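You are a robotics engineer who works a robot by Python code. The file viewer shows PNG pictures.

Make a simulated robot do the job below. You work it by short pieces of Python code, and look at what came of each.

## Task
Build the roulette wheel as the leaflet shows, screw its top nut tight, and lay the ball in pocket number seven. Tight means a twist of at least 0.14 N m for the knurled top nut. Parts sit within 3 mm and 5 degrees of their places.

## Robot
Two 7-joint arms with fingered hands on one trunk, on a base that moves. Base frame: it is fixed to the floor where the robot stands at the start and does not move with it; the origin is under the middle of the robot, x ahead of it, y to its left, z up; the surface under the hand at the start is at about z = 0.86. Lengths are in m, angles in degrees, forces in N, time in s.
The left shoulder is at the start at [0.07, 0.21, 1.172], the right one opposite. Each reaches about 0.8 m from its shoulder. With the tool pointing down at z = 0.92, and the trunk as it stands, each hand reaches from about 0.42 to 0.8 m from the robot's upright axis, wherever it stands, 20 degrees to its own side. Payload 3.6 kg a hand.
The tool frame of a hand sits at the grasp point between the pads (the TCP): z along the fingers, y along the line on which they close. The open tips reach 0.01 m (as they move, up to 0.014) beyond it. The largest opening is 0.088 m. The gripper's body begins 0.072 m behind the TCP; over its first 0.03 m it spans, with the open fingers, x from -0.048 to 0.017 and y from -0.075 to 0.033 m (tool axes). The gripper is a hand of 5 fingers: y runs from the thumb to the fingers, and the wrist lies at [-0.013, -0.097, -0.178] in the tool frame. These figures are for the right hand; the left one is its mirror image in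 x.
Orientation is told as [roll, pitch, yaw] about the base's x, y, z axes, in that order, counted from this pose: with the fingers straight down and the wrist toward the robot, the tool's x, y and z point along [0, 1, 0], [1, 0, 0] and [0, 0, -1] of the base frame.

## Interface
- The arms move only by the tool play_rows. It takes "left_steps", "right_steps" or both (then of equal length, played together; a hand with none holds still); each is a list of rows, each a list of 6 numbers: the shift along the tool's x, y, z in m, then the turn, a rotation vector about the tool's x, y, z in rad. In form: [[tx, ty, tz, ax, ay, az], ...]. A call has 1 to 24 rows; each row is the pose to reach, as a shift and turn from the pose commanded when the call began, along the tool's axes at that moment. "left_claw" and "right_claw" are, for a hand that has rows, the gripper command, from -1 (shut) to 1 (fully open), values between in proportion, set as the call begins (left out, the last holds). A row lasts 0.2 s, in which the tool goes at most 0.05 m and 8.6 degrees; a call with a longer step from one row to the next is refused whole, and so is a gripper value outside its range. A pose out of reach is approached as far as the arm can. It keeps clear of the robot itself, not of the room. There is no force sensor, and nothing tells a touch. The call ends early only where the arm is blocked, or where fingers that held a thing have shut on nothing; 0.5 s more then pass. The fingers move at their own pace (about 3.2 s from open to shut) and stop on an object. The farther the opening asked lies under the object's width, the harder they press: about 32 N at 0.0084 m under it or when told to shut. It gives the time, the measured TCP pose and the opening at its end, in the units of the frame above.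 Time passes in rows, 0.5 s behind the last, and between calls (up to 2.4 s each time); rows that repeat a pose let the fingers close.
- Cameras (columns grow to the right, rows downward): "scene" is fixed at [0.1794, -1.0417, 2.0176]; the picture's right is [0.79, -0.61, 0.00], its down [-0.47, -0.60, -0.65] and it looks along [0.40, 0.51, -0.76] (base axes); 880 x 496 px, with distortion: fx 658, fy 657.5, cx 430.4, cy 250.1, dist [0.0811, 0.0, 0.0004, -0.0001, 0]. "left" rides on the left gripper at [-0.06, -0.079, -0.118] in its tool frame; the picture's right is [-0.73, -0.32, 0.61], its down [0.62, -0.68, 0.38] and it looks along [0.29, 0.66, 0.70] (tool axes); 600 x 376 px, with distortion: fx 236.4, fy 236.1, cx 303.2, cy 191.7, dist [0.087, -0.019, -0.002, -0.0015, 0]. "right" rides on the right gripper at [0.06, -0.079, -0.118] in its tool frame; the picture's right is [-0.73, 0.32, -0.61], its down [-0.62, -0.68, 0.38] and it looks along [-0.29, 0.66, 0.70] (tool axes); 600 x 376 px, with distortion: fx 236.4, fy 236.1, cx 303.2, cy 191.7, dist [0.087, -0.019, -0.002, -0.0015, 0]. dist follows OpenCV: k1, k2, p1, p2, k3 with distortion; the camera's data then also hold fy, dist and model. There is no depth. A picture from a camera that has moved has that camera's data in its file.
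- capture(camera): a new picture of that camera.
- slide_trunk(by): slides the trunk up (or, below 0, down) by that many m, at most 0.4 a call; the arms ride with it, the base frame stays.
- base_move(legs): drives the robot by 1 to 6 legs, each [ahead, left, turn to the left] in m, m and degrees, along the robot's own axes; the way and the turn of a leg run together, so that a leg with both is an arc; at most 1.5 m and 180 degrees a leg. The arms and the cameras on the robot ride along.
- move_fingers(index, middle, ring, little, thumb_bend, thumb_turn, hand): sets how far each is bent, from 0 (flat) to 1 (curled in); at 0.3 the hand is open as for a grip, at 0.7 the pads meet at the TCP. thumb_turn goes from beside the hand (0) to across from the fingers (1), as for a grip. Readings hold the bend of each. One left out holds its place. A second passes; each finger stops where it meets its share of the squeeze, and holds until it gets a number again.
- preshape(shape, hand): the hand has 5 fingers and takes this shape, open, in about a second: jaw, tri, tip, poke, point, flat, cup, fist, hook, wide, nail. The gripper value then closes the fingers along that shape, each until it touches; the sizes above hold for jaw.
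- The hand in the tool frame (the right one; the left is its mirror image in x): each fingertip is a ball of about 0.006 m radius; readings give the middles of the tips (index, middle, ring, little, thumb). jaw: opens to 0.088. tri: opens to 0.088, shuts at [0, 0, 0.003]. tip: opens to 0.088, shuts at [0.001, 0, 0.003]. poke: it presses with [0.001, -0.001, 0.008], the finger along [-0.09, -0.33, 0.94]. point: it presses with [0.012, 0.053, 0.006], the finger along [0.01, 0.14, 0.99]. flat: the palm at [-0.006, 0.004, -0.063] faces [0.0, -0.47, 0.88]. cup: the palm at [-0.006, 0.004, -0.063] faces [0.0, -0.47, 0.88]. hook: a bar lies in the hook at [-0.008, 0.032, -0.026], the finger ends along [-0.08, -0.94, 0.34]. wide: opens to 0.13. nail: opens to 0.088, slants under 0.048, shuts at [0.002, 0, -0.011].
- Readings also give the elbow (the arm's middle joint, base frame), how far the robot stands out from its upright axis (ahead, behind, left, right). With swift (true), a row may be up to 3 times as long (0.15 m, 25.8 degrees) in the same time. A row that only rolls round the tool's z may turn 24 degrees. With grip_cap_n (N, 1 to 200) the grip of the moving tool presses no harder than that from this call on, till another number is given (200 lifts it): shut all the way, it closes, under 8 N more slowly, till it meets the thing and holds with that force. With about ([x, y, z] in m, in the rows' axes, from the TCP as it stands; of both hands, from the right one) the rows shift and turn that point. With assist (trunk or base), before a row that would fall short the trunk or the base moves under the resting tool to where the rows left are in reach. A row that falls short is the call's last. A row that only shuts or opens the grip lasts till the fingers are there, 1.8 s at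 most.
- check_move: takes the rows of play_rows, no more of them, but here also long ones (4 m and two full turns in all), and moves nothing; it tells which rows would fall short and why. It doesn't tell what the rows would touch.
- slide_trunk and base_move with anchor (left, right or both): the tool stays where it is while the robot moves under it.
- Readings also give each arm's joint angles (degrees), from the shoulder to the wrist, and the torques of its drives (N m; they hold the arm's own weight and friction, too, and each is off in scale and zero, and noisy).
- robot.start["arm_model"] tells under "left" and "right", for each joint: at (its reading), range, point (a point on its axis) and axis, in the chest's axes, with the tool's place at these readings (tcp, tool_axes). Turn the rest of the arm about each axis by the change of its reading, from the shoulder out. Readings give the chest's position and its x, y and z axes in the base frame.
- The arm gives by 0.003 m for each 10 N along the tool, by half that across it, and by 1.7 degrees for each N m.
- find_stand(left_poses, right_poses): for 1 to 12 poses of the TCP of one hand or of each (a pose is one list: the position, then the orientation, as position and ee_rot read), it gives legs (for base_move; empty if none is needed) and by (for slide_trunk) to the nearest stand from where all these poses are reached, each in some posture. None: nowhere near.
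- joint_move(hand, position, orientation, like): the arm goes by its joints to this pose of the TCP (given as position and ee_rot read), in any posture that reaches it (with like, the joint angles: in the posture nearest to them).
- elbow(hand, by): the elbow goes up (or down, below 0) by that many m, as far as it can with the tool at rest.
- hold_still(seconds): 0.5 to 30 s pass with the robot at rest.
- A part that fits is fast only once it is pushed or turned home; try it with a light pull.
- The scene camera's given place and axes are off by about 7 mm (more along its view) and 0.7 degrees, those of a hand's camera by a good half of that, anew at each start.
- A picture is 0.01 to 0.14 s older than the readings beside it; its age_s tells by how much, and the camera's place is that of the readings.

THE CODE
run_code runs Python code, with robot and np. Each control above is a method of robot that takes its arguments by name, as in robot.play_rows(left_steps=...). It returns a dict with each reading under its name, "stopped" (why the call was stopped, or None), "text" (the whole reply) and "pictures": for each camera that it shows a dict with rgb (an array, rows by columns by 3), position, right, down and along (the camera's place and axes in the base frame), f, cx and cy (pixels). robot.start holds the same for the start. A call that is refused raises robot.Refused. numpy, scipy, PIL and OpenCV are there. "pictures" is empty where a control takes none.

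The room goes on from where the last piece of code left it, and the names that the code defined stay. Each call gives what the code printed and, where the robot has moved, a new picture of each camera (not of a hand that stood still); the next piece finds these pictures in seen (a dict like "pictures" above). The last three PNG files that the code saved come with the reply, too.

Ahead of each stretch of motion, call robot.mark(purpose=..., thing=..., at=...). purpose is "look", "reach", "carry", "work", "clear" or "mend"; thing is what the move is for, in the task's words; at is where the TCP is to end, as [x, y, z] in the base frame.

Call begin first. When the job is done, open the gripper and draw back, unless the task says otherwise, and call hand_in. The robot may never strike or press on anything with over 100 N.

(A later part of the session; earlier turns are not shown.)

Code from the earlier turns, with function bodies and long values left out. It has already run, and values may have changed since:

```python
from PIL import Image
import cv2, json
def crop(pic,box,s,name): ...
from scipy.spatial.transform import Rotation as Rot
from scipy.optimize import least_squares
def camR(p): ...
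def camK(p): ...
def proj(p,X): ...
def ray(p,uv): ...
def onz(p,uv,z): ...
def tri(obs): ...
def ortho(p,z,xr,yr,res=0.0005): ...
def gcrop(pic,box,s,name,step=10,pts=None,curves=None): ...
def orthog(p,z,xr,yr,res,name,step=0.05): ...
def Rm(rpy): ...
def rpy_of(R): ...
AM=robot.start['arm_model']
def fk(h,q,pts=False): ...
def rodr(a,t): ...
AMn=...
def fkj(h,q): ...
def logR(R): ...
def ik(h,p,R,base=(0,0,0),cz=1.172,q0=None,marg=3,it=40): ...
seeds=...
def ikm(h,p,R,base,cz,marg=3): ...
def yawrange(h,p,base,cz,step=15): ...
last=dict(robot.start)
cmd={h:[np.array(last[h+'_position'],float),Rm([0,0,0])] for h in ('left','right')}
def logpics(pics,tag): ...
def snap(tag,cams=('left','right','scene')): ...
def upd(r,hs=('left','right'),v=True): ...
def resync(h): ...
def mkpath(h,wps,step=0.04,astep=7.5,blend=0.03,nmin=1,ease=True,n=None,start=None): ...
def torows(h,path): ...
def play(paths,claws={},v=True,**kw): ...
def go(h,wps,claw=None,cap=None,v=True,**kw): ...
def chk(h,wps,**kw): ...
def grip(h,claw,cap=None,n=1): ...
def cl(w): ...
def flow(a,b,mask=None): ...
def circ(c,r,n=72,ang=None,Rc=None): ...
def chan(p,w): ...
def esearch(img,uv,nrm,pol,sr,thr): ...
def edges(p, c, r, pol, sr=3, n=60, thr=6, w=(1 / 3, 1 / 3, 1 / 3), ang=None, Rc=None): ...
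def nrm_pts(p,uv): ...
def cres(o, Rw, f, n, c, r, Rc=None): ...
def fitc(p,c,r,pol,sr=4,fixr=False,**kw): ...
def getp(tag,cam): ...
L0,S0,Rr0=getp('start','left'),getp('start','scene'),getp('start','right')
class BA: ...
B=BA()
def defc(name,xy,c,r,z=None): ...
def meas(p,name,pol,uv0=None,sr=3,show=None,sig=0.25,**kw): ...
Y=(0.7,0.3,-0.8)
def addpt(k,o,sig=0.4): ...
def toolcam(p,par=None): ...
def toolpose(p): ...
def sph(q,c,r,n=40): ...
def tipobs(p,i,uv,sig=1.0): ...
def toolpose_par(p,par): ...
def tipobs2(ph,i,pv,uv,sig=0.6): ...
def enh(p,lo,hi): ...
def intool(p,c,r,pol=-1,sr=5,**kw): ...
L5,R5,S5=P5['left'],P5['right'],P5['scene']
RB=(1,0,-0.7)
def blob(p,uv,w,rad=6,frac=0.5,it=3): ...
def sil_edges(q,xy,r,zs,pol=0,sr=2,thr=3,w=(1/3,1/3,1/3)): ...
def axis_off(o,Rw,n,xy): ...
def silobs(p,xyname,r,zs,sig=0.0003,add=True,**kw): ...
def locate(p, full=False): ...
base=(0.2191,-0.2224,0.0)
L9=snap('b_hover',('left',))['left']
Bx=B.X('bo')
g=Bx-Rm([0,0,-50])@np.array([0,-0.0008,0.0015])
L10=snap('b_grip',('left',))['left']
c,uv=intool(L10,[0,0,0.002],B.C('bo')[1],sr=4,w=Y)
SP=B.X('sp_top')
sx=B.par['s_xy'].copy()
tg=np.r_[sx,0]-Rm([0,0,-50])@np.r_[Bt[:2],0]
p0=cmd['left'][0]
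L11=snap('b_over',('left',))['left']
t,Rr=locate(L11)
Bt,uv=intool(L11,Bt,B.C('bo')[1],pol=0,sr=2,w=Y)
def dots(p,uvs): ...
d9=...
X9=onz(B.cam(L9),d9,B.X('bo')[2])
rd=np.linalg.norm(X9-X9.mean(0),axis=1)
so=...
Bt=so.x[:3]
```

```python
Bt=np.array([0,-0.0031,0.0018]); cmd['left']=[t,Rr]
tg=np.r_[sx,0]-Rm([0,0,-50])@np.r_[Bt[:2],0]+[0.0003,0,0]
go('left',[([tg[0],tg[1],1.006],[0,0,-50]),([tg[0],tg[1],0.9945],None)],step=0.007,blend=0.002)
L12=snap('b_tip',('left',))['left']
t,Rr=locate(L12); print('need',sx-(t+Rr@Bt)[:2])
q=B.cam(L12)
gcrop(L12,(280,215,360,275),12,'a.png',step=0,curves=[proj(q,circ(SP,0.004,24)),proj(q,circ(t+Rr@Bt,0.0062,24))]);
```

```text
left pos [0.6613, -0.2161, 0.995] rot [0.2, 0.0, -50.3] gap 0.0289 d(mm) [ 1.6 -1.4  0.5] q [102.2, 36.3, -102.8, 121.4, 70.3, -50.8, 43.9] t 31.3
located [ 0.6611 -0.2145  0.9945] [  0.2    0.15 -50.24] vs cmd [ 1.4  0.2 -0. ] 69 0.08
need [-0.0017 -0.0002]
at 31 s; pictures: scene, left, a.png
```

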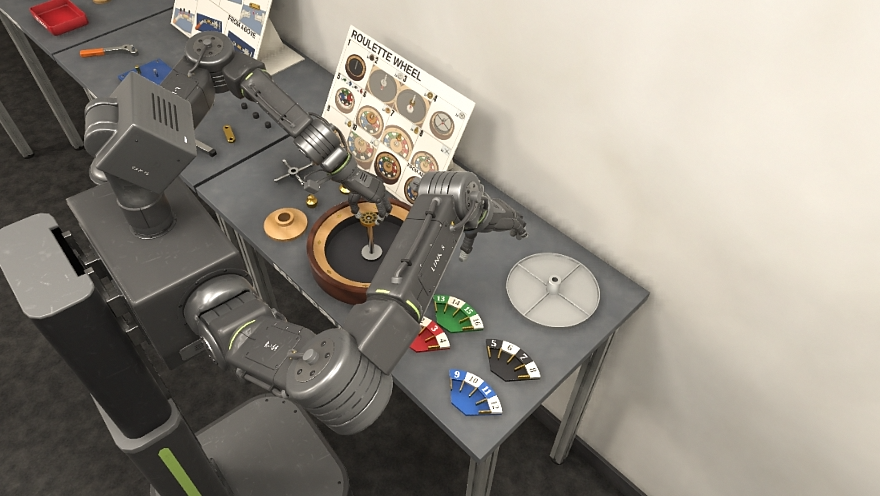

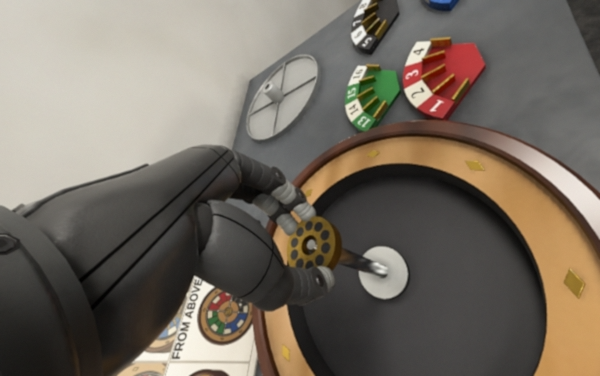

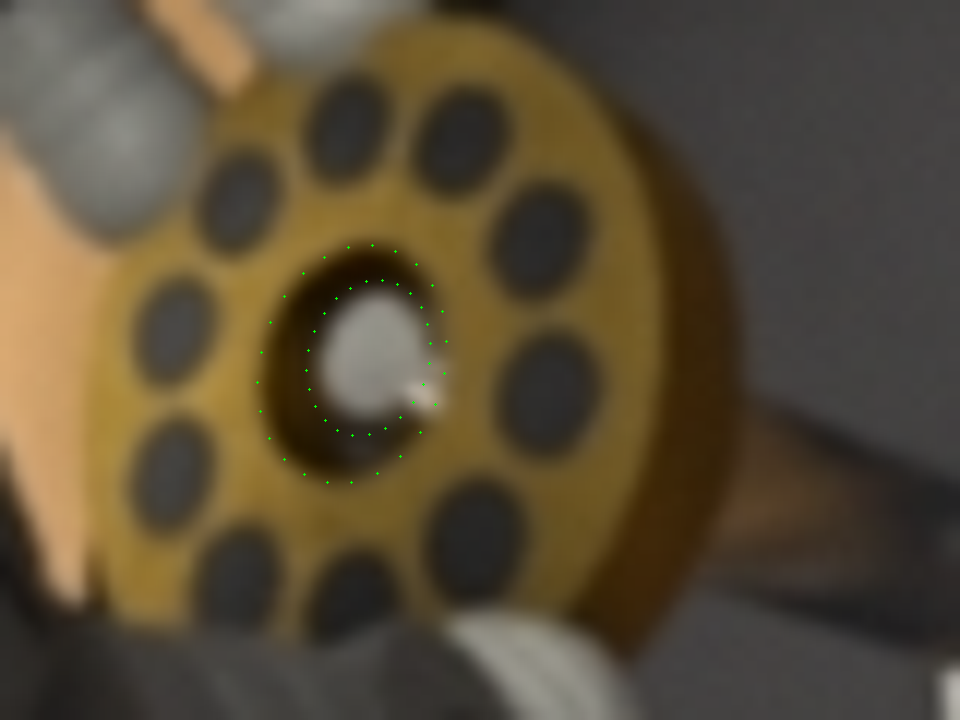

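```python
p=cmd['left'][0]+[-0.0014,-0.0002,0]
r=go('left',[([p[0],p[1],0.990],None),([p[0],p[1],0.9385],None)],step=0.008,blend=0.001)
print(last['left_joint torques'],last['left_fingertips'])
L13=snap('b_dn',('left',))['left']
t,Rr=locate(L13); print('need',sx-(t+Rr@Bt)[:2])
gcrop(L13,(250,190,400,300),4,'a.png',step=0)
if not r['stopped'] and last['left_finger_gap']>0.026:
    robot.mark(purpose='clear',thing='brass bearing',at=[0.66,-0.214,1.02])
    grip('left',cl(0.056))
    L14=snap('b_rel',('left',))['left']; locate(L14)
    print(fitc(B.cam(L14),[*sx,0.8896],B.C('bo')[1],-1,3,fixr=True,w=Y)[0])
    gcrop(L14,(250,190,400,300),6,'b.png',step=0)
```

```text
left pos [0.6609, -0.2174, 0.9405] rot [0.2, 0.0, -50.3] gap 0.0289 d(mm) [ 2.6 -2.5  2. ] q [95.9, 35.1, -106.7, 120.4, 59.8, -47.7, 47.9] t 33.5
[12.57, -0.76, 5.91, 0.22, -0.26, 0.63, 0.22] [[-0.0069, 0.0172, 0.003], [0.0068, 0.018, 0.0029], [0.0211, -0.0038, -0.0549], [0.0309, -0.0043, -0.0581], [0.0014, -0.0255, 0.0033]]
located [ 0.6603 -0.2156  0.9397] [  0.24   0.1  -50.24] vs cmd [ 2.  -0.7  1.2] 64 0.09
need [-0.001   0.0009]
left pos [0.6613, -0.2176, 0.9402] rot [0.2, 0.0, -50.3] gap 0.0568 d(mm) [ 3.  -2.7  1.7] q [95.9, 35.1, -106.7, 120.4, 59.8, -47.6, 47.9] t 35.4
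located [ 0.6607 -0.2158  0.9394] [  0.22   0.13 -50.22] vs cmd [ 2.4 -0.9  0.9] 63 0.1
[ 0.6584 -0.2131  0.8883]
at 35 s; pictures: scene, left, a.png, b.png
```

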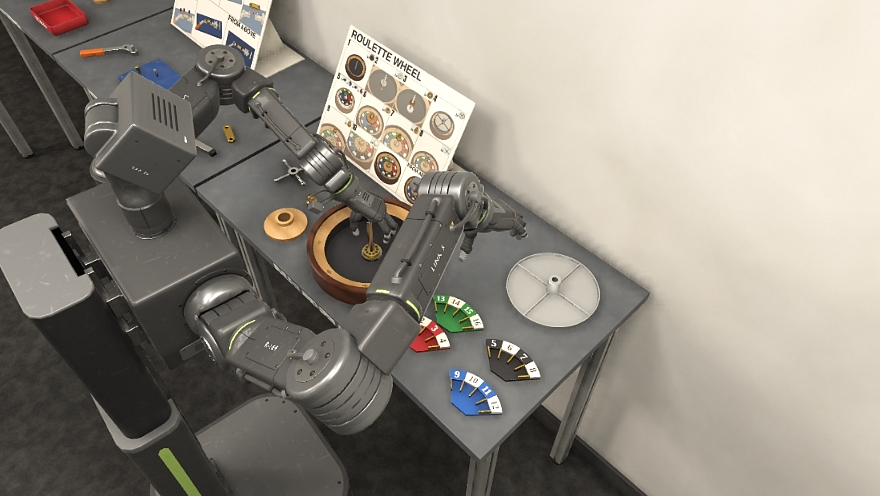

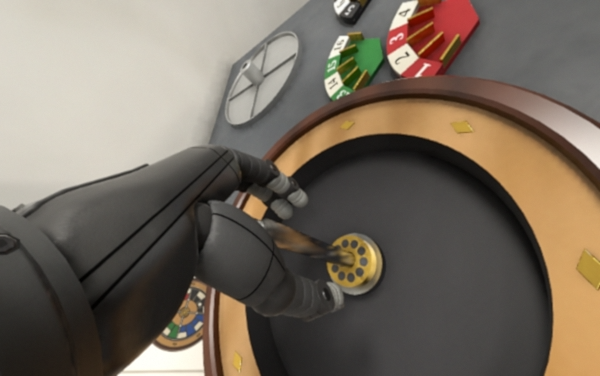

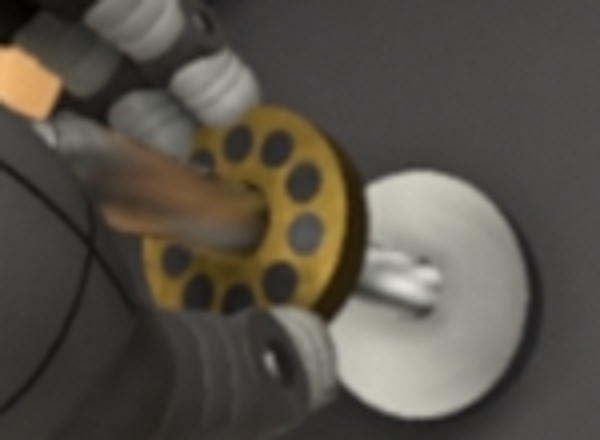

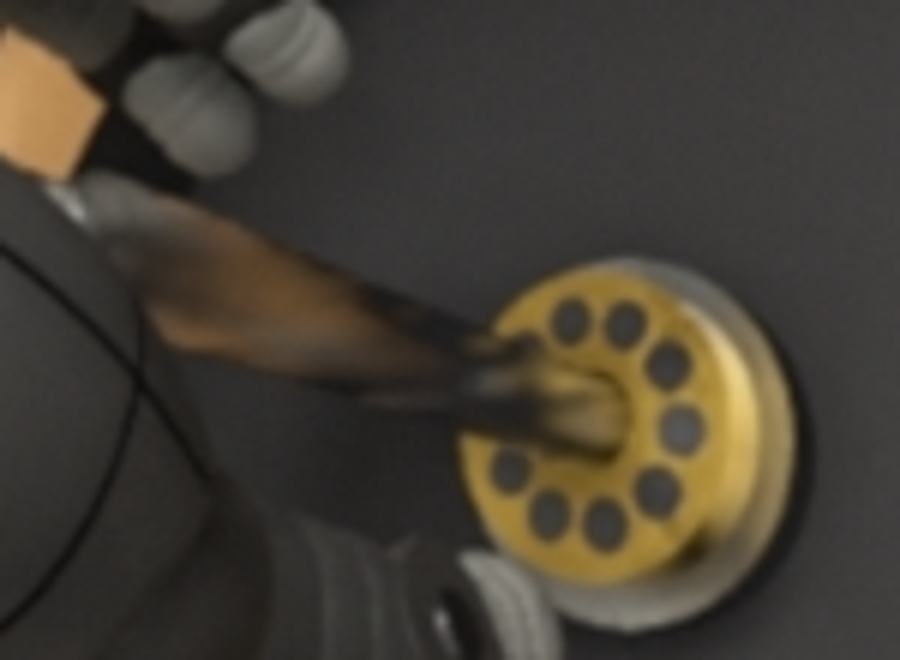

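```python
gcrop(L11,(240,0,500,160),5,'a.png')
gcrop(R5,(170,130,300,240),8,'b.png')
gcrop(R5,(0,205,270,376),5,'c.png');
```

```text
at 35 s; pictures: a.png, b.png, c.png
```

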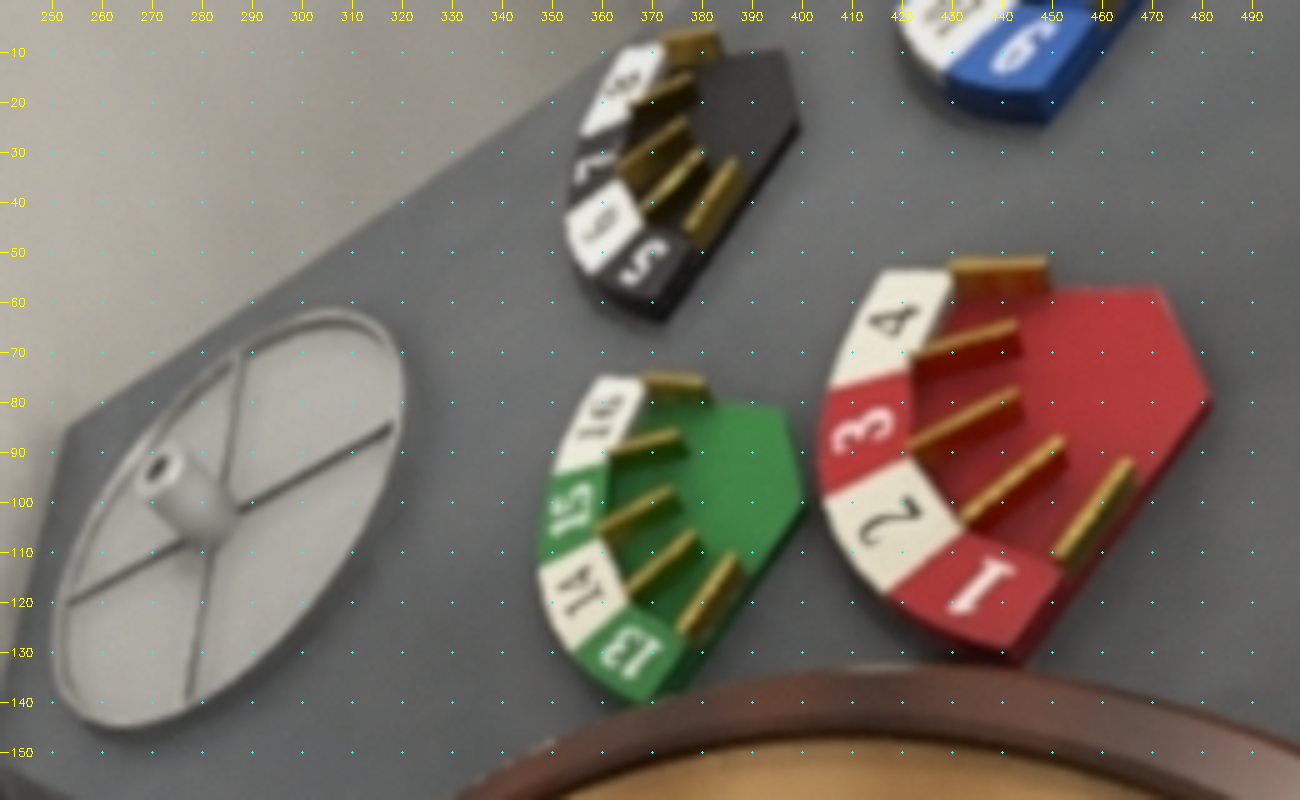

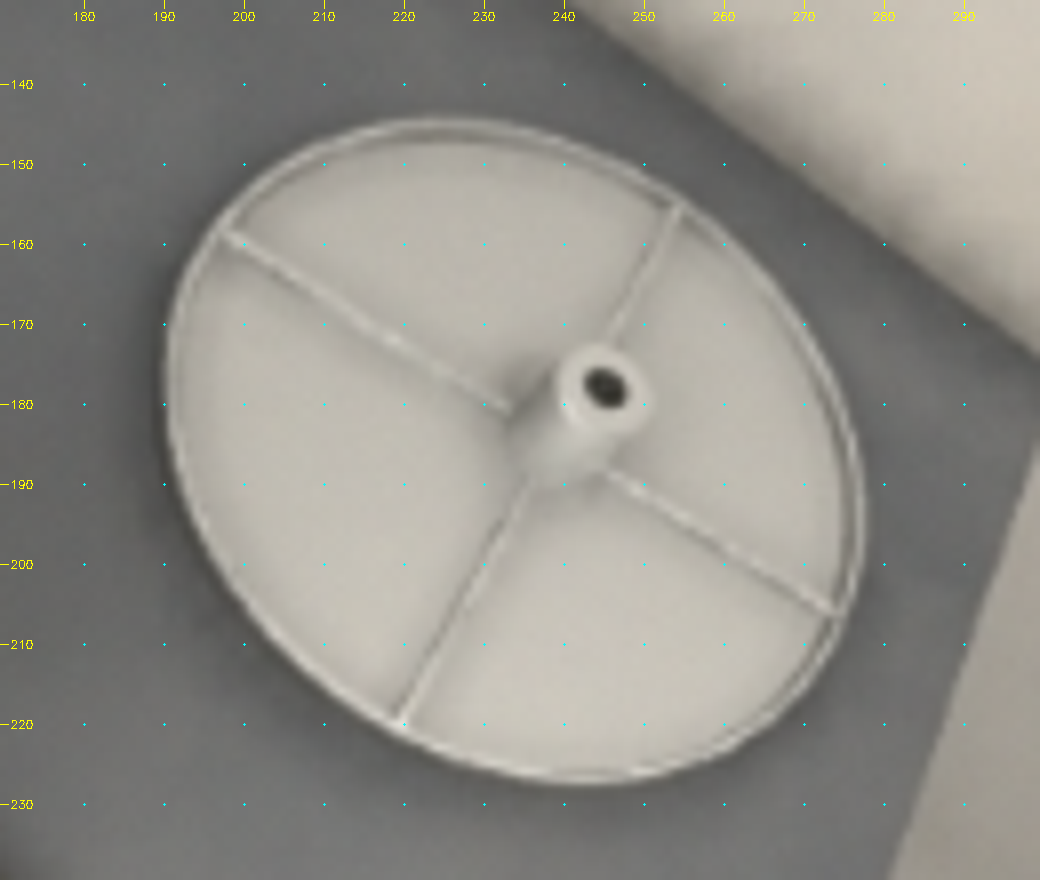

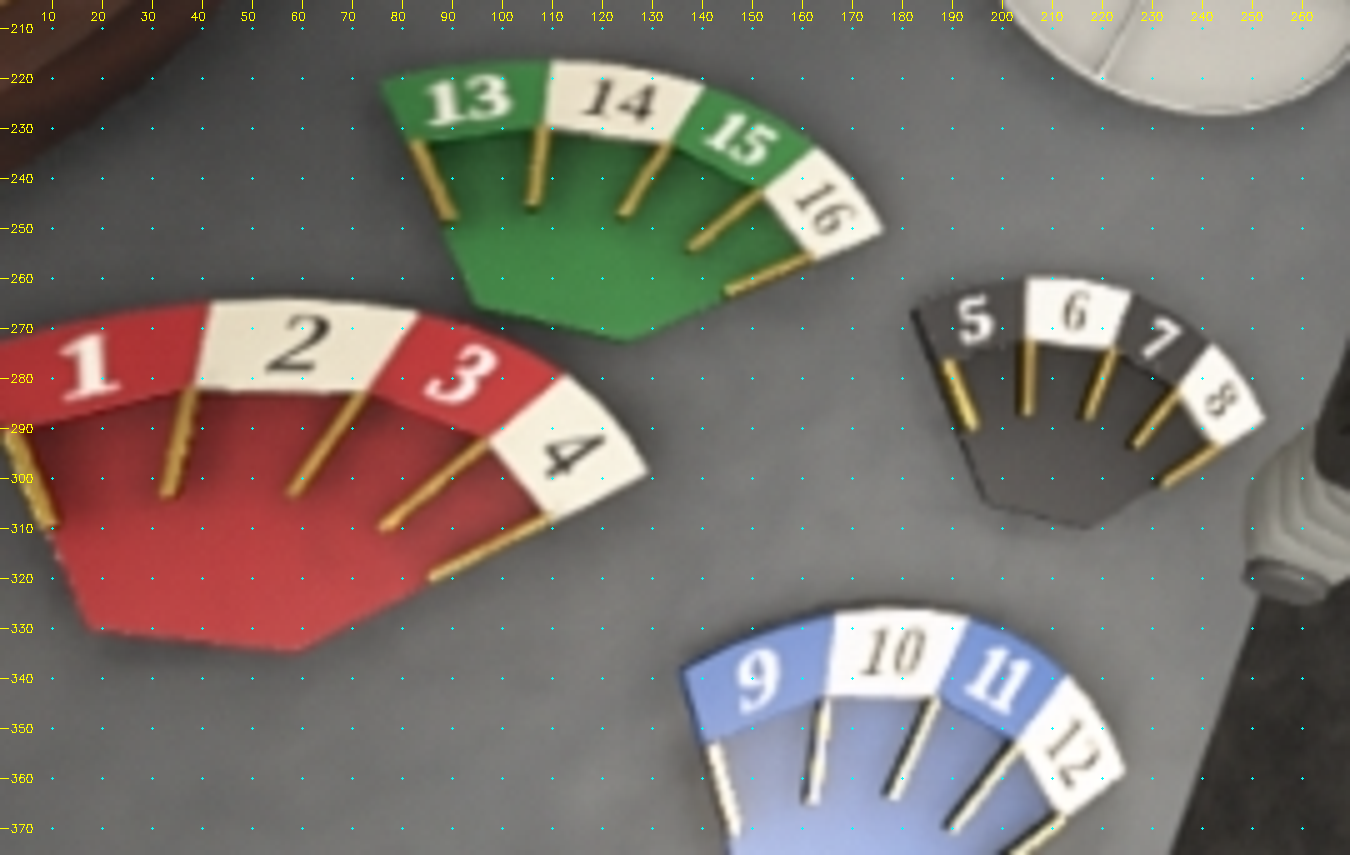

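```python
SO={('red',0):dict(O1=(42,264.7),O2=(83.7,266.7),O3=(112.5,279),O4=(129.5,298.6),I1=(38.5,282),I2=(72.7,282.7),I3=(97.3,291.6),I4=(111,308.3),F1=(33,303.5),F2=(58,303.5),F3=(76,310.4),F4=(85.5,320),F0=(9.7,309),P0=(17.5,330),P4=(60,334.5)),
('green',0):dict(O0=(75.5,220.7),O1=(110,216.3),O2=(140.8,221.6),O3=(162.8,233.6),O4=(176.5,250.5),I1=(108.3,229.5),I2=(133.7,233.3),I3=(152.3,242),I4=(163,256.3),F0=(89.8,248.3),F1=(106,246),F2=(124.2,247.5),F3=(137.6,254.2),F4=(144.5,263),P0=(94.5,265),P4=(125.7,272.7)),
('black',0):dict(O1=(204.7,260),O2=(226,262.7),O3=(242,273),O4=(252.8,288.5),I1=(205.4,272.3),I2=(222.5,274.3),I3=(235.5,282),I4=(244.3,294.2),F0=(194.2,290.5),F1=(205,287.3),F2=(217.3,288.3),F3=(226.4,293.8),F4=(232,301.7)),
('blue',0):dict(O1=(166.3,327.2),O2=(193.7,328),O3=(213,339.5),O4=(224.7,358.7),I1=(165,343.5),I2=(187,344),I3=(203.3,352.5),I4=(213,368),F1=(162,365),F2=(178.3,364),F3=(190,370.3),F0=(146.5,371)),
('red',1):dict(O0=(440.5,129.5),O1=(416.5,118.5),O2=(404.2,99.5),O3=(405.5,77.2),O4=(416.5,53.3),I0=(452.5,113.5),I1=(431.7,105),I2=(421,91),I3=(421.7,73),I4=(430,53.5),F0=(465,91.5),F1=(452,87),F2=(443,77.7),F3=(442.7,64.3),F4=(448.7,51.7),P0=(481.7,79),P4=(471.5,57)),
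('green',1):dict(O0=(367.5,139.7),O1=(354.3,130),O2=(347.5,113.5),O3=(350,94.5),O4=(359.3,74.7),I1=(365,119),I2=(359,107),I3=(361,92),I4=(368.5,75.3),F0=(386.5,110.5),F1=(378.3,106.3),F2=(373.7,97.5),F3=(375.3,85.8),F4=(380.3,75.3),P0=(400.7,100),P4=(395.7,81.5)),
('black',1):dict(O1=(358,54.5),O2=(352.7,43),O3=(356,27),O4=(365,8.5),I1=(368,44),I2=(363,35.5),I3=(365,23),I4=(372.5,9),F0=(386.5,31),F1=(379.7,30),F2=(376.3,23.3),F3=(378,14.5),F4=(383,6)),
('red',2):dict(O0=(398.7,312),O1=(415,313.3),O2=(431.3,320.3),O3=(443.7,332.3),O4=(449.5,346.8),I1=(413,320.3),I2=(425.5,325.7),I3=(435,335),I4=(439.8,347.5),F0=(401.7,328.3),F1=(410,329.5),F2=(418.3,333.3),F3=(425,339.3),F4=(427.7,346.3),P0=(402,341.5),P4=(416.3,351)),
('blue',2):dict(O0=(448.7,369),O1=(466.3,371.3),O2=(483.3,381),O3=(496,395),O4=(501.7,412),I1=(463.7,379.5),I2=(477,386.7),I3=(486.7,398),I4=(491,413),F1=(459.7,390.5),F2=(468.8,395.3),F3=(475.7,402.7),F4=(478.3,411)),
('black',2):dict(O1=(502.7,340.2),O2=(519.7,348.3),O3=(533,361.3),O4=(540,376.5),I1=(501.2,347.7),I2=(514.3,354),I3=(524.5,364),I4=(530,377.5))}
loc={'O0':(0.097,44),'O1':(0.097,22.5),'O2':(0.097,0),'I0':(0.076,44),'I1':(0.076,22.5),'I2':(0.076,0),'F0':(0.052,42),'F1':(0.052,22.5),'F2':(0.052,0),'P0':(0.027,42)}
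for k,(r_,a) in loc.items(): B.add('q'+k,[r_*np.cos(np.radians(a)),r_*np.sin(np.radians(a))],[0.01,0.01 if a else 1e-5])
B.add('qz',[0.871,0.871,0.872,0.864])
B.extra.append(lambda par:[(par['q'+k][1]-np.tan(np.radians(22.5))*par['q'+k][0])/3e-4 for k in('O1','I1','F1')])
def sloc(k,par=None):
    par=par or B.par; i=int(k[1]); v=par['q'+k[0]+str(min(i,4-i))]; return np.array([v[0],v[1]*(1 if i<=2 else -1),par['qz']['OIFP'.index(k[0])]])
def Rz(a): return rodr([0,0,1],a)
for n_,v in dict(red=(0.565,-0.44,0.1),green=(0.65,-0.44,0.1),black=(0.665,-0.6,0.1),blue=(0.555,-0.61,0.1)).items(): B.add('p_'+n_,v)
for (n_,i),d in SO.items():
    for k,uv in d.items():
        B.points[n_+k]=lambda par,n_=n_,k=k:np.r_[par['p_'+n_][:2],0]+Rz(par['p_'+n_][2])@sloc(k,par)
        B.op([R5,L11,S0][i],n_+k,uv,0.5)
defc('hub','r_xy',[0.915,-0.53,0.9],0.013); defc('rim','r_xy',[0,0,0.868],0.1)
for p,uv in((S0,(554.5,279)),(R5,(245.2,177.8)),(L11,(271,92.8))): B.op(p,'hub',blob(p,uv,(-1,-1,-1),4),0.3)
B.solve(v=False)
for p in(S0,R5): meas(p,'rim',-1,sr=3)
for i,(a,b) in enumerate((((197.5,158.3),(517.7,263.3)),((254.3,155.3),(579.7,263)),((274.3,206.3),(589.3,315)),((219.3,220.2),(523.5,315)))): addpt('rib%d'%i,[(R5,a),(S0,b)],0.5)
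B.solve(); B.show(['m_','q','p_','r_','rim','hub','rib','s_','sp','ball'])
for k in loc: print(k,np.hypot(*B.par['q'+k]).round(4),np.degrees(np.arctan2(*B.par['q'+k][::-1])).round(1))
for i in range(4): v=B.par['rib%d'%i][:2]-B.par['r_xy']; print(np.hypot(*v).round(4),np.degrees(np.arctan2(v[1],v[0])).round(1))
```

```text
scene start rim [ 0.9164 -0.5262  0.868 ] 0.10051 60 0.11
right w_over rim [ 0.9164 -0.5283  0.868 ] 0.10114 60 0.12
res left w_over sp_base 0.72
res left w_over w5o 0.63
res right w_over blackI2 0.5
res left b_over greenO0 0.78
res left b_over greenI1 0.57
res left b_over blackO4 0.59
res left b_over blackI4 0.69
res scene start redO4 0.69
res scene start redI4 0.55
res scene start blueI4 0.69
m_scene [-0.0047 -0.0024  0.0018 -0.007   0.0057 -0.0038] +- [2.2 2.2 2.8 1.5 1.6 1.6]
m_left [ 0.002  -0.0011  0.0011  0.0033 -0.0017  0.0142] +- [0.3 0.4 0.9 1.2 1.2 1.3]
m_right [ 0.0014  0.0043 -0.0021 -0.0022  0.0038  0.0027] +- [0.6 0.6 0.9 2.3 2.3 2. ]
s_xy [ 0.657  -0.2126] +- [0.7 0.5]
sp_top [ 0.6569 -0.2126  0.9933] +- [0.7 0.5 0.9]
sp_base [ 0.657  -0.2126  0.873 ] +- [0.7 0.5 1.3]
ball [ 0.8885 -0.2499  0.8719] +- [1.2 0.7 1.1]
qO0 [0.0693 0.0666] +- [0.6 0.3]
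qO1 [0.0886 0.0369] +- [0.5 0.2]
qO2 [ 0.0961 -0.    ] +- [0.6 0. ]
qI0 [0.0552 0.0527] +- [0.6 0.3]
qI1 [0.0704 0.0289] +- [0.5 0.2]
qI2 [ 0.0761 -0.    ] +- [0.6 0. ]
qF0 [0.0387 0.0341] +- [0.5 0.2]
qF1 [0.0476 0.0198] +- [0.5 0.2]
qF2 [ 0.0517 -0.    ] +- [0.6 0. ]
qP0 [0.0214 0.0187] +- [0.5 0.2]
qz [0.8718 0.8725 0.8755 0.8654] +- [1. 1. 1. 1.]
p_red [ 0.5621 -0.4597  0.2523] +- [0.9 0.8 2.9]
p_green [ 0.6465 -0.4662  0.2428] +- [1.  0.8 3.7]
p_black [ 0.6613 -0.617   0.2096] +- [1.2 1.1 4.7]
p_blue [ 0.5546 -0.6239  0.1658] +- [1.1 1.1 4.6]
r_xy [ 0.9138 -0.528 ] +- [1.4 1. ]
hub_z [0.9025] +- [1.1]
hub_r [0.013] +- [1000.]
rim_z [0.8719] +- [1.1]
rim_r [0.1002] +- [0.3]
rib0 [ 0.9027 -0.4309  0.8685] +- [2.9 1.6 4.1]
rib1 [ 1.0117 -0.515   0.8696] +- [3.1 1.6 3.4]
rib2 [ 0.9263 -0.6249  0.8698] +- [2.3 1.5 2.7]
rib3 [ 0.8185 -0.5407  0.8675] +- [2.  1.3 3. ]
O0 0.0962 43.9
O1 0.096 22.6
O2 0.0961 -0.0
I0 0.0763 43.7
I1 0.0761 22.3
I2 0.0761 -0.0
F0 0.0516 41.4
F1 0.0516 22.6
F2 0.0517 -0.0
P0 0.0284 41.1
0.0977 96.5
0.0988 7.6
0.0977 -82.7
0.0962 -172.4
at 35 s; pictures: none, as the robot has not moved
```

```python
def virt(h,p,rpy):
    q=toolcam(L11 if h=='left' else R5); Rr=Rm(rpy); Rw=camR(q)@Rr.T
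    q.update(position=np.array(p)+Rr@q['position'],right=Rw[0],down=Rw[1],along=Rw[2]); return q
sx=B.par['s_xy'].copy(); SP=B.X('sp_top')
ims=[]
for p_,y_ in (([0.58,0.0,1.03],-50),([0.58,0.0,1.03],-70),([0.58,-0.01,1.0],-75),([0.56,-0.01,1.06],-70)):
    q=virt('left',p_,[0,0,y_]); im=L9['rgb'].copy()
    for c_ in (circ([*sx,0.9],0.1),circ([*sx,1.01],0.1),[[*sx,z] for z in np.linspace(0.9,1.0,20)]):
        for u,v in proj(q,c_): cv2.circle(im,(int(u),int(v)),1,(0,255,0),-1)
    ims.append(im)
Image.fromarray(np.vstack([np.hstack(ims[:2]),np.hstack(ims[2:])])).save('a.png')
def spt(n_,x=0.061,z=0.875): v=B.par['p_'+n_]; return np.array([v[0]+x*np.cos(v[2]),v[1]+x*np.sin(v[2]),z])
for cz in(1.171,1.25,1.32):
    print(cz,'rotor',yawrange('right',[0.914,-0.528,0.9],base,cz))
    for n_ in('red','green','black','blue'): print('  ',n_,yawrange('right',spt(n_),base,cz))
    for D,y_ in((22,112),(-68,22),(202,112),(112,22)):
        print('   place',D,y_,yawrange('right',[sx[0]+0.061*np.cos(np.radians(D)),sx[1]+0.061*np.sin(np.radians(D)),0.93],base,cz))
```

```text
1.171 rotor [-75, -60, -45, -30, -15, 0, 15, 30]
   red [-30, -15, 0, 15, 30, 45, 60, 75, 90, 105, 120, 135]
   green [-30, -15, 0, 15, 30, 45, 60, 75, 90, 105, 120, 135]
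   black [-150, -135, -120, -75, -60, -45, -30, -15, 0, 15, 30, 45, 60, 75, 90, 105]
   blue [-180, -165, -150, -135, -120, -105, -90, -75, -60, -45, -30, -15, 0, 15, 30, 45, 60, 75, 90, 105, 120, 135, 150, 165]
   place 22 112 [0, 15, 30, 45, 60, 75, 90, 105, 120, 135]
   place -68 22 [-15, 0, 15, 30, 45, 60, 75, 90, 105, 120, 135, 150]
   place 202 112 [-15, 0, 15, 30, 45, 60, 75, 90, 105, 120, 135, 150]
   place 112 22 [0, 15, 30, 45, 60, 75, 90, 105, 120, 135, 150]
1.25 rotor [-60, -45, -30, -15, 0, 15, 30]
   red [-30, -15, 0, 15, 30, 45, 60, 75, 90, 105, 120, 135, 150]
   green [-30, -15, 0, 15, 30, 45, 60, 75, 90, 105, 120, 135, 150]
   black [-150, -135, -120, -105, -90, -75, -60, -45, -30, -15, 0, 15, 30, 45, 60, 75, 90, 105]
   blue [-180, -165, -150, -135, -120, -60, -45, -30, -15, 0, 15, 30, 45, 60, 75, 90, 105, 120, 135, 150, 165]
   place 22 112 [30, 45, 60, 75, 90, 105, 120, 135, 150]
   place -68 22 [15, 30, 45, 60, 75, 90, 105, 120, 135, 150]
   place 202 112 [30, 45, 60, 75, 90, 105, 120, 135, 150]
   place 112 22 [30, 45, 60, 75, 90, 105, 120, 135, 150]
1.32 rotor [-30, -15, 0]
   red [-60, -45, -30, -15, 0, 15, 30, 45, 60, 75, 90, 105, 120, 135, 150]
   green [-150, -60, -45, -30, -15, 0, 15, 30, 45, 60, 75, 90, 105, 120, 135, 150]
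   black [-150, -135, -120, -105, -90, -75, -60, -45, -30, -15, 0, 15, 30, 45, 60, 75, 90]
   blue [-180, -165, -150, -135, -120, -105, -90, -75, -60, -45, -30, -15, 0, 15, 30, 45, 60, 75, 90, 105, 120, 135, 150, 165]
   place 22 112 [0, 15, 30, 45, 60, 75, 90, 105, 120, 135]
   place -68 22 [-15, 0, 15, 30, 45, 60, 75, 90, 105, 120, 135, 150]
   place 202 112 [-15, 0, 15, 30, 45, 60, 75, 90, 105, 120, 135, 150]
   place 112 22 [0, 15, 30, 45, 60, 75, 90, 105, 120, 135, 150]
at 35 s; pictures: a.png
```

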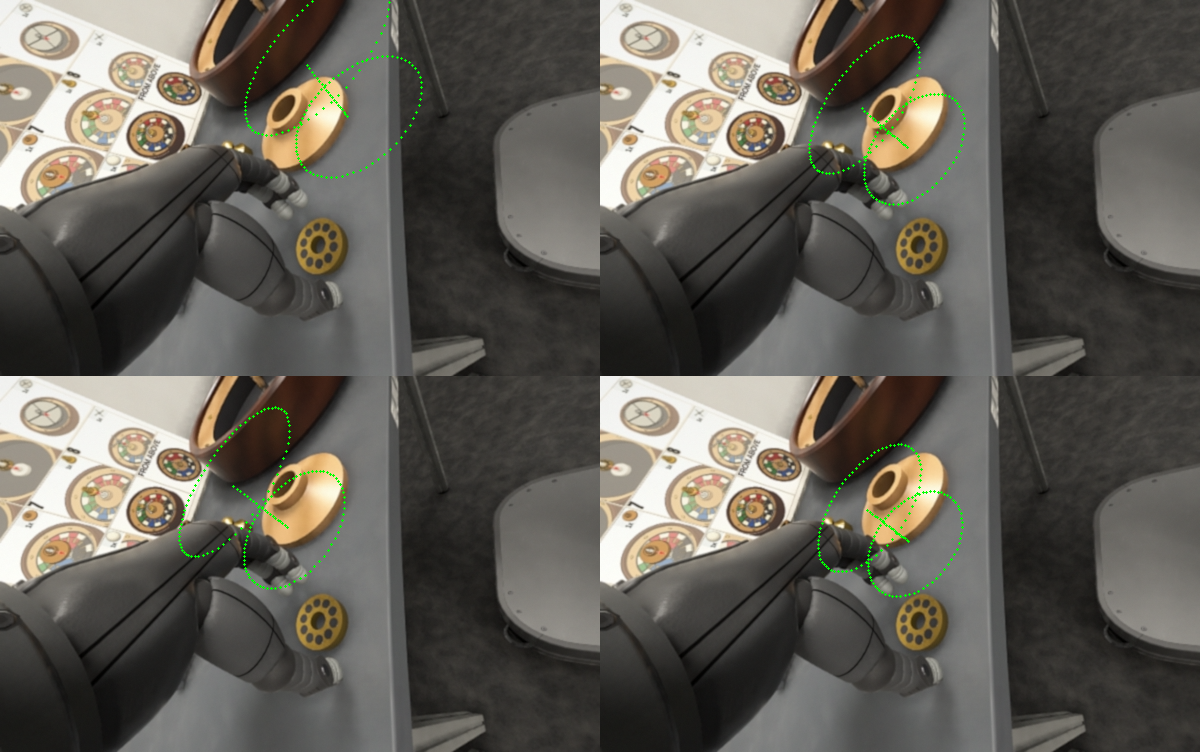

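```python
cmd['left']=list(toolpose(L14)); cmd['right']=list(toolpose(R5)); H=B.X('hub')
pl=cmd['left'][0]
wl=[([pl[0],pl[1],1.035],None),([0.58,0.0,1.03],[0,0,-52])]
wr=[([H[0],H[1],0.98],[0,0,-20]),([H[0],H[1],0.93],None)]
a=chk('left',wl,blend=0.025); b=chk('right',wr+[([H[0],H[1],0.895],None)])
if 'every row' in a['text'] and 'every row' in b['text']:
    robot.mark(purpose='reach',thing='rotor',at=[0.914,-0.528,0.898])
    upd(robot.preshape(shape='tri',hand='right'),v=False)
    play({'left':mkpath('left',wl,blend=0.025),'right':mkpath('right',wr,blend=0.025)},{'right':cl(0.046)})
    P15=snap('r_hover'); R15,L15=P15['right'],P15['left']
    q=B.cam(R15); gcrop(R15,(150,100,420,376),4,'a.png',curves=[proj(q,circ(*B.C('rim'))),proj(q,circ(*B.C('hub'),24))]+[sph(toolcam(R15),t,0.006) for t in R15['right_tips'][[0,1,4]]])
```

```text
every row is in reach
left fingertips at the last pose, as now bent (base frame): [[0.594, -0.03, 1.025], [0.607, -0.021, 1.026], [0.592, 0.019, 1.076], [0.6, 0.025, 1.083], [0.558, 0.028, 1.026]]
right hand would fall short: row 9, 10, 11, 12 (row 9: joint 1, 2 at its end (1 is at the shoulder); short by 0.013 m and 1.0 degrees; another posture of the arm reaches the last pose; with assist the robot looks for a place from which the rows are in reach)
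right fingertips at the last pose, as now bent (base frame): [[0.962, -0.539, 0.895], [0.958, -0.553, 0.894], [0.953, -0.566, 0.897], [0.947, -0.578, 0.913], [0.867, -0.51, 0.896]]
at 35 s; pictures: scene
```

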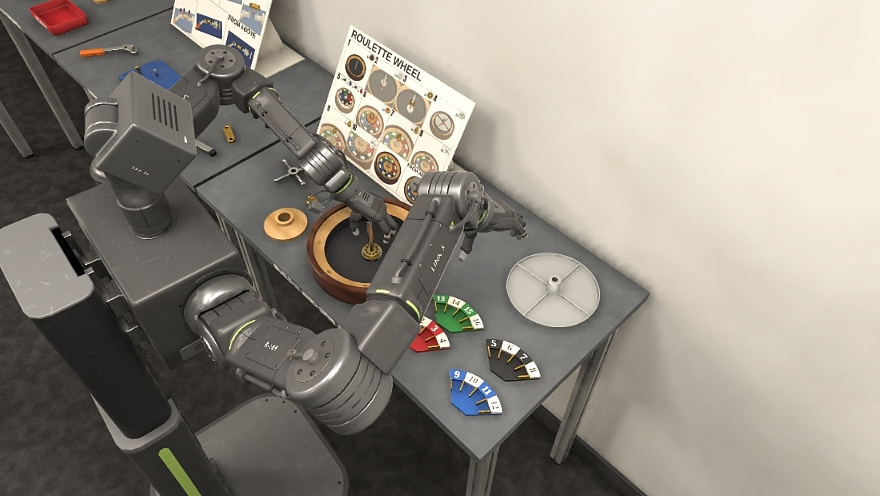

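```python
import itertools
ql=np.array(AM['left']['at'])
for sg in itertools.product((1,-1),repeat=3):
    q=ql*[1,1,sg[0],1,sg[1],1,sg[2]]; x,Rr,_,Pp=fkj('right',q)
    if abs(x[2]+0.045)<0.03: print(sg,x,rpy_of(Rr))
qr=np.array(last['right_joint angles'])
rng=np.random.default_rng(0); sols=[]
rg=AMn['right']['rg']
for i in range(150):
    q,e=ik('right',[H[0],H[1],0.98],Rm([0,0,-20]),base,1.171,rng.uniform(rg[:,0],rg[:,1]),it=60)
    if e<0.5: sols.append(q)
sols.sort(key=lambda q:abs(q-qr).max())
ch=np.array([base[0],base[1],1.171])
for q in sols[:30]:
    tr=np.array([fkj('right',qr+(q-qr)*u)[0]+ch for u in np.linspace(0,1,15)])
    print(q.round(0),'elbow',(fkj('right',q)[3][3]+ch).round(2),'xmax',tr[:,0].max().round(2),'y',tr[:,1].min().round(2),tr[:,1].max().round(2),'z',tr[:,2].min().round(2),tr[:,2].max().round(2))
```

```text
(1, 1, 1) [ 0.5624 -0.0236 -0.0453] [-0.0524 -0.237  -0.0014]
(1, 1, -1) [ 0.5994 -0.0637 -0.0171] [-45.9114  60.8748 108.4806]
[ 74.  36. -61.  64.  45. -73.  44.] elbow [ 0.54 -0.59  1.11] xmax 0.91 y -0.74 -0.53 z 0.96 1.21
[ 72.  35. -58.  64.  42. -75.  43.] elbow [ 0.54 -0.59  1.11] xmax 0.91 y -0.74 -0.53 z 0.96 1.21
[ 71.  35. -54.  64.  40. -76.  41.] elbow [ 0.54 -0.59  1.1 ] xmax 0.91 y -0.75 -0.53 z 0.96 1.21
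[ 70.  34. -53.  64.  39. -76.  41.] elbow [ 0.54 -0.58  1.1 ] xmax 0.91 y -0.75 -0.53 z 0.96 1.21
[ 70.  34. -52.  64.  39. -76.  41.] elbow [ 0.54 -0.58  1.1 ] xmax 0.91 y -0.75 -0.53 z 0.96 1.21
[ 68.  33. -48.  64.  36. -77.  39.] elbow [ 0.54 -0.58  1.09] xmax 0.91 y -0.75 -0.53 z 0.96 1.21
[ 68.  33. -47.  64.  36. -78.  39.] elbow [ 0.54 -0.58  1.09] xmax 0.91 y -0.75 -0.53 z 0.96 1.21
[ 68.  33. -47.  64.  36. -78.  39.] elbow [ 0.54 -0.58  1.09] xmax 0.91 y -0.75 -0.53 z 0.96 1.21
[ 77.  37. -67.  64.  48. -72.  46.] elbow [ 0.54 -0.6   1.12] xmax 0.91 y -0.74 -0.53 z 0.95 1.21
[ 68.  32. -47.  64.  36. -78.  39.] elbow [ 0.54 -0.58  1.09] xmax 0.91 y -0.75 -0.53 z 0.96 1.21
[ 67.  32. -47.  64.  35. -78.  38.] elbow [ 0.54 -0.58  1.09] xmax 0.91 y -0.75 -0.53 z 0.96 1.21
[ 67.  32. -47.  64.  35. -78.  38.] elbow [ 0.54 -0.58  1.09] xmax 0.91 y -0.75 -0.53 z 0.96 1.21
[ 67.  32. -47.  64.  35. -78.  38.] elbow [ 0.54 -0.58  1.09] xmax 0.91 y -0.75 -0.53 z 0.96 1.21
[ 67.  32. -47.  64.  35. -78.  38.] elbow [ 0.54 -0.58  1.09] xmax 0.91 y -0.75 -0.53 z 0.96 1.21
[ 67.  32. -47.  64.  35. -78.  38.] elbow [ 0.54 -0.58  1.09] xmax 0.91 y -0.75 -0.53 z 0.96 1.21
[ 67.  32. -46.  64.  35. -78.  38.] elbow [ 0.54 -0.58  1.09] xmax 0.91 y -0.75 -0.53 z 0.96 1.21
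[ 90.  39. -93.  64.  63. -63.  53.] elbow [ 0.54 -0.6   1.17] xmax 0.91 y -0.72 -0.53 z 0.94 1.21
[  99.   38. -110.   64.   73.  -56.   56.] elbow [ 0.54 -0.6   1.2 ] xmax 0.91 y -0.71 -0.53 z 0.93 1.21
[113. -11. 144.  64.  55.  27. 161.] elbow [ 0.57 -0.39  1.27] xmax 0.91 y -1.07 -0.53 z 0.88 1.62
[113. -11. 144.  64.  55.  27. 161.] elbow [ 0.57 -0.39  1.27] xmax 0.91 y -1.07 -0.53 z 0.88 1.62
[113. -11. 144.  64.  55.  27. 161.] elbow [ 0.57 -0.39  1.27] xmax 0.91 y -1.07 -0.53 z 0.88 1.62
[113. -11. 144.  64.  55.  27. 161.] elbow [ 0.57 -0.39  1.27] xmax 0.91 y -1.07 -0.53 z 0.88 1.62
[113. -11. 144.  64.  55.  27. 161.] elbow [ 0.57 -0.39  1.27] xmax 0.91 y -1.07 -0.53 z 0.88 1.62
[ 101.   37. -114.   64.   75.  -54.   57.] elbow [ 0.54 -0.6   1.21] xmax 0.91 y -0.7 -0.53 z 0.92 1.21
[110. -15. 135.  64.  68.  32. 156.] elbow [ 0.58 -0.37  1.26] xmax 0.91 y -1.07 -0.53 z 0.9 1.61
[110. -15. 134.  64.  68.  32. 156.] elbow [ 0.58 -0.37  1.26] xmax 0.91 y -1.07 -0.53 z 0.9 1.61
[110. -15. 134.  64.  69.  32. 155.] elbow [ 0.58 -0.37  1.25] xmax 0.91 y -1.07 -0.53 z 0.9 1.61
[110. -15. 134.  64.  69.  32. 155.] elbow [ 0.58 -0.37  1.25] xmax 0.91 y -1.07 -0.53 z 0.9 1.61
[ 66. -14.  44.  64. 138.  75. 168.] elbow [ 0.57 -0.38  1.07] xmax 0.91 y -0.99 -0.53 z 0.98 1.49
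[109. -15. 133.  64.  70.  32. 155.] elbow [ 0.58 -0.37  1.25] xmax 0.91 y -1.07 -0.53 z 0.9 1.61
at 35 s; pictures: none, as the robot has not moved
```

```python
seeds['right']=seeds['left']=[[111.2,22.6,-94,93.2,74.7,-80.9,72.3],[90,39,-93,64,63,-63,53],[96,80,-110,120,90,-45,-10],[-2.4,122.4,22.8,111.3,107.4,-62.6,34.3],[120,20,-140,90,120,-60,120]]
robot.mark(purpose='clear',thing='brass bearing',at=[0.58,0.0,1.03])
go('left',wl,blend=0.025)
robot.mark(purpose='reach',thing='rotor',at=[0.914,-0.528,0.898])
upd(robot.preshape(shape='tri',hand='right'),v=False)
r=upd(robot.joint_move(hand='right',position=[float(H[0]),float(H[1]),0.98],orientation=[0,0,-20],like=[90,39,-93,64,63,-63,53]))
print(last['chest position'])
P15=snap('r_hover'); R15,L15=P15['right'],P15['left']
q=B.cam(R15); gcrop(R15,(130,100,400,376),4,'a.png',curves=[proj(q,circ(*B.C('rim'))),proj(q,circ(*B.C('hub'),24))]+[sph(toolcam(R15),t,0.006) for t in R15['right_tips'][[0,1,4]]]);
```

```text
left pos [0.5785, -0.0003, 1.0263] rot [-0.3, -0.2, -51.8] gap 0.057 d(mm) [-1.5 -0.3 -3.7] q [108.4, 87.5, -100.7, 139.4, 96.5, -57.1, 0.0] t 38.0
left pos [0.5781, 0.0001, 1.0262] rot [-0.3, -0.2, -51.8] gap 0.057 d(mm) [-1.9  0.1 -3.8] q [108.5, 87.7, -100.7, 139.6, 96.5, -57.2, 0.1] t 42.6
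right pos [0.9144, -0.5271, 0.9793] rot [-0.2, 0.1, -19.9] gap 0.0862 d(mm) [ 232.1   18.4 -225.1] q [90.0, 40.1, -92.5, 65.5, 62.0, -63.1, 53.1] t 42.6
[0.2185, -0.2204, 1.1721]
at 43 s; pictures: scene, right, left, a.png
```

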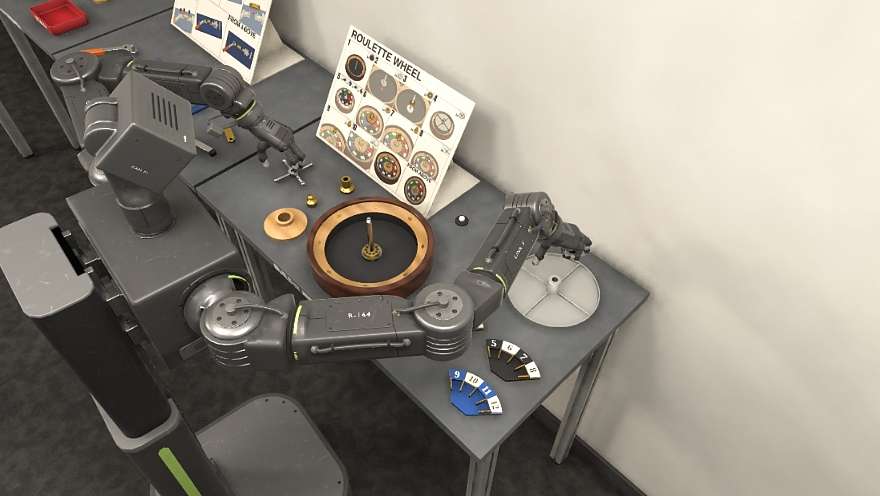

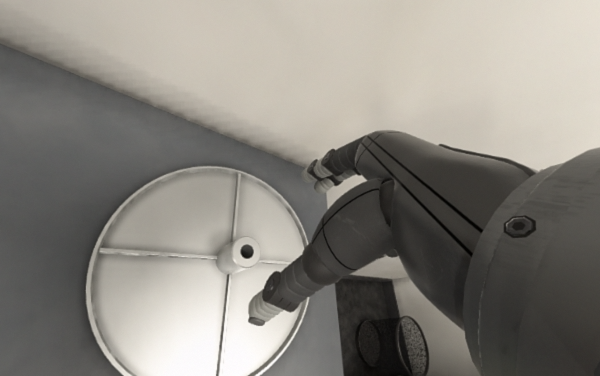

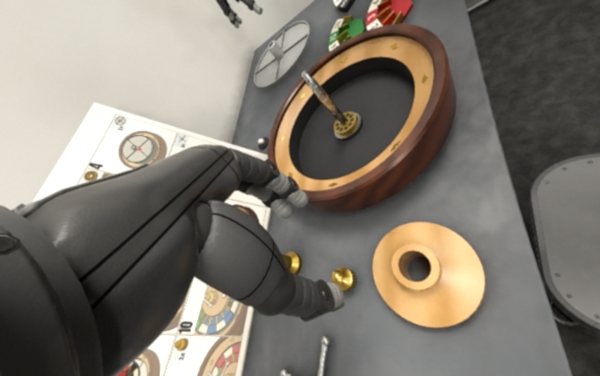

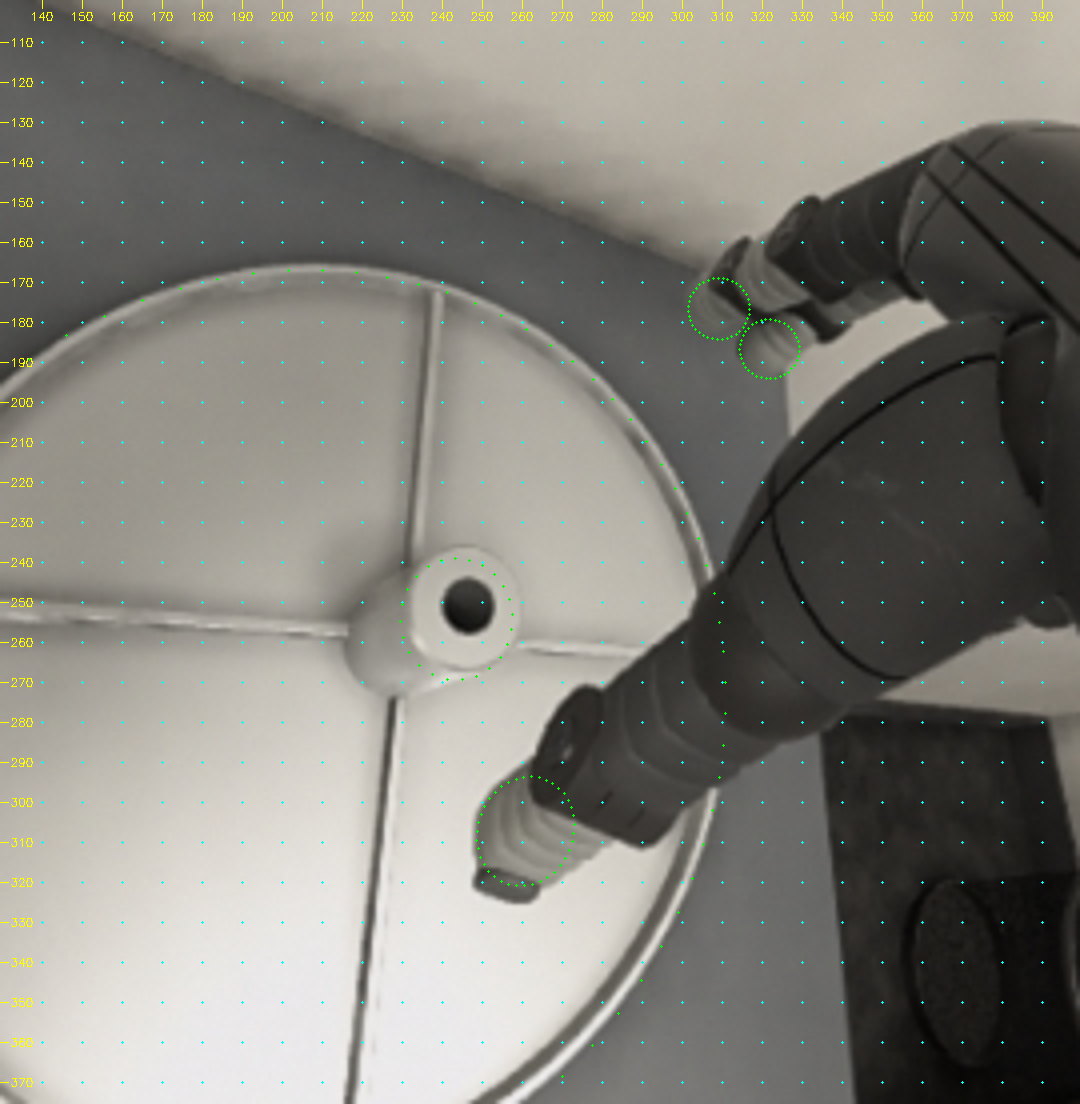

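```python
defc('hubi','r_xy',[0,0,0],0.006,'hub_z')
u=[meas(R15,'hubi',1,(246.6,250.7)),meas(R15,'rim',-1,sr=5,n=120,thr=10)]
meas(L15,'tri',1,sr=4,n=120,thr=12,w=RB);meas(L15,'ci',1,sr=3);meas(L15,'co',-1,sr=3,w=(1,0,0))
B.op(L15,'ball',blob(L15,(261,142),(1,1,1),5),0.3)
B.solve(v=False)
u+=[meas(R15,'hub',-1,sr=1.5,thr=3)]
B.solve(v=False); B.show(['m_','r_','rim','hub','s_','sp','n_right','n_left_r'])
q=B.cam(R15); t,Rr=toolpose(R15); H=B.X('hub'); print(t,rpy_of(Rr),Rr.T@(H-t))
gcrop(R15,(75,155,315,376),5,'a.png',step=0,curves=u+[proj(q,circ([H[0],H[1],0.864],0.0975,120)),proj(q,circ([H[0],H[1],0.864],0.013,24))])
gcrop(L15,(205,0,345,140),7,'b.png',curves=[sph(B.cam(L15),t+Rr@x,0.006,12) for x in R15['right_tips'][[0,1,4]]],pts=proj(B.cam(L15),[B.X('sp_top'),H]));
```

```text
right r_hover hubi [ 0.9168 -0.5299  0.9025] 0.0061 60 0.07
right r_hover rim [ 0.9167 -0.5296  0.8719] 0.09999 88 0.1
left r_hover tri [ 0.6571 -0.2127  0.9013] 0.10253 117 0.07
left r_hover ci [ 0.5524 -0.0097  0.8893] 0.01421 60 0.09
left r_hover co [ 0.5523 -0.0098  0.8682] 0.05015 60 0.09
right r_hover hub [ 0.9149 -0.5284  0.9023] 0.01286 51 0.22
m_scene [-0.0048 -0.0028 -0.0005 -0.0074  0.0063 -0.0042] +- [2.2 2.1 2.3 1.5 1.6 1.4]
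m_left [ 0.002  -0.0011  0.0015  0.0034 -0.0018  0.0143] +- [0.3 0.3 0.8 1.1 1.1 1.2]
m_right [ 0.0011  0.0044 -0.0026 -0.0022  0.0051  0.0022] +- [0.6 0.5 0.9 1.9 2.  1.8]
s_xy [ 0.6575 -0.2129] +- [0.6 0.4]
n_right_start [-0.0005 -0.0006 -0.0007 -0.0005 -0.0005 -0.0006] +- [0.7 0.8 0.8 1.6 1.6 1.6]
sp_top [ 0.6575 -0.2129  0.993 ] +- [0.7 0.4 0.9]
sp_base [ 0.6575 -0.2129  0.8725] +- [0.7 0.4 1.2]
n_right_w_over [ 0.0005  0.0005 -0.0008  0.0007  0.0003  0.0008] +- [0.8 0.8 0.8 1.7 1.6 1.6]
r_xy [ 0.9151 -0.5288] +- [1.  0.9]
hub_z [0.9021] +- [0.9]
hub_r [0.0129] +- [0.1]
rim_z [0.8713] +- [1.]
rim_r [0.1005] +- [0.2]
hubi_r [0.0061] +- [0.1]
n_right_r_hover [-0.0014  0.0011  0.0001  0.0001  0.0005 -0.0002] +- [0.9 0.8 0.7 1.7 1.7 2.1]
n_left_r_hover [-0.0006  0.0008  0.0008  0.0005 -0.0001 -0.0003] +- [0.5 0.5 0.5 1.4 1.4 1.2]
[ 0.9117 -0.5257  0.9813] [ -0.0239   0.0361 -20.092 ] [-0.0017  0.0043  0.0792]
at 43 s; pictures: a.png, b.png
```

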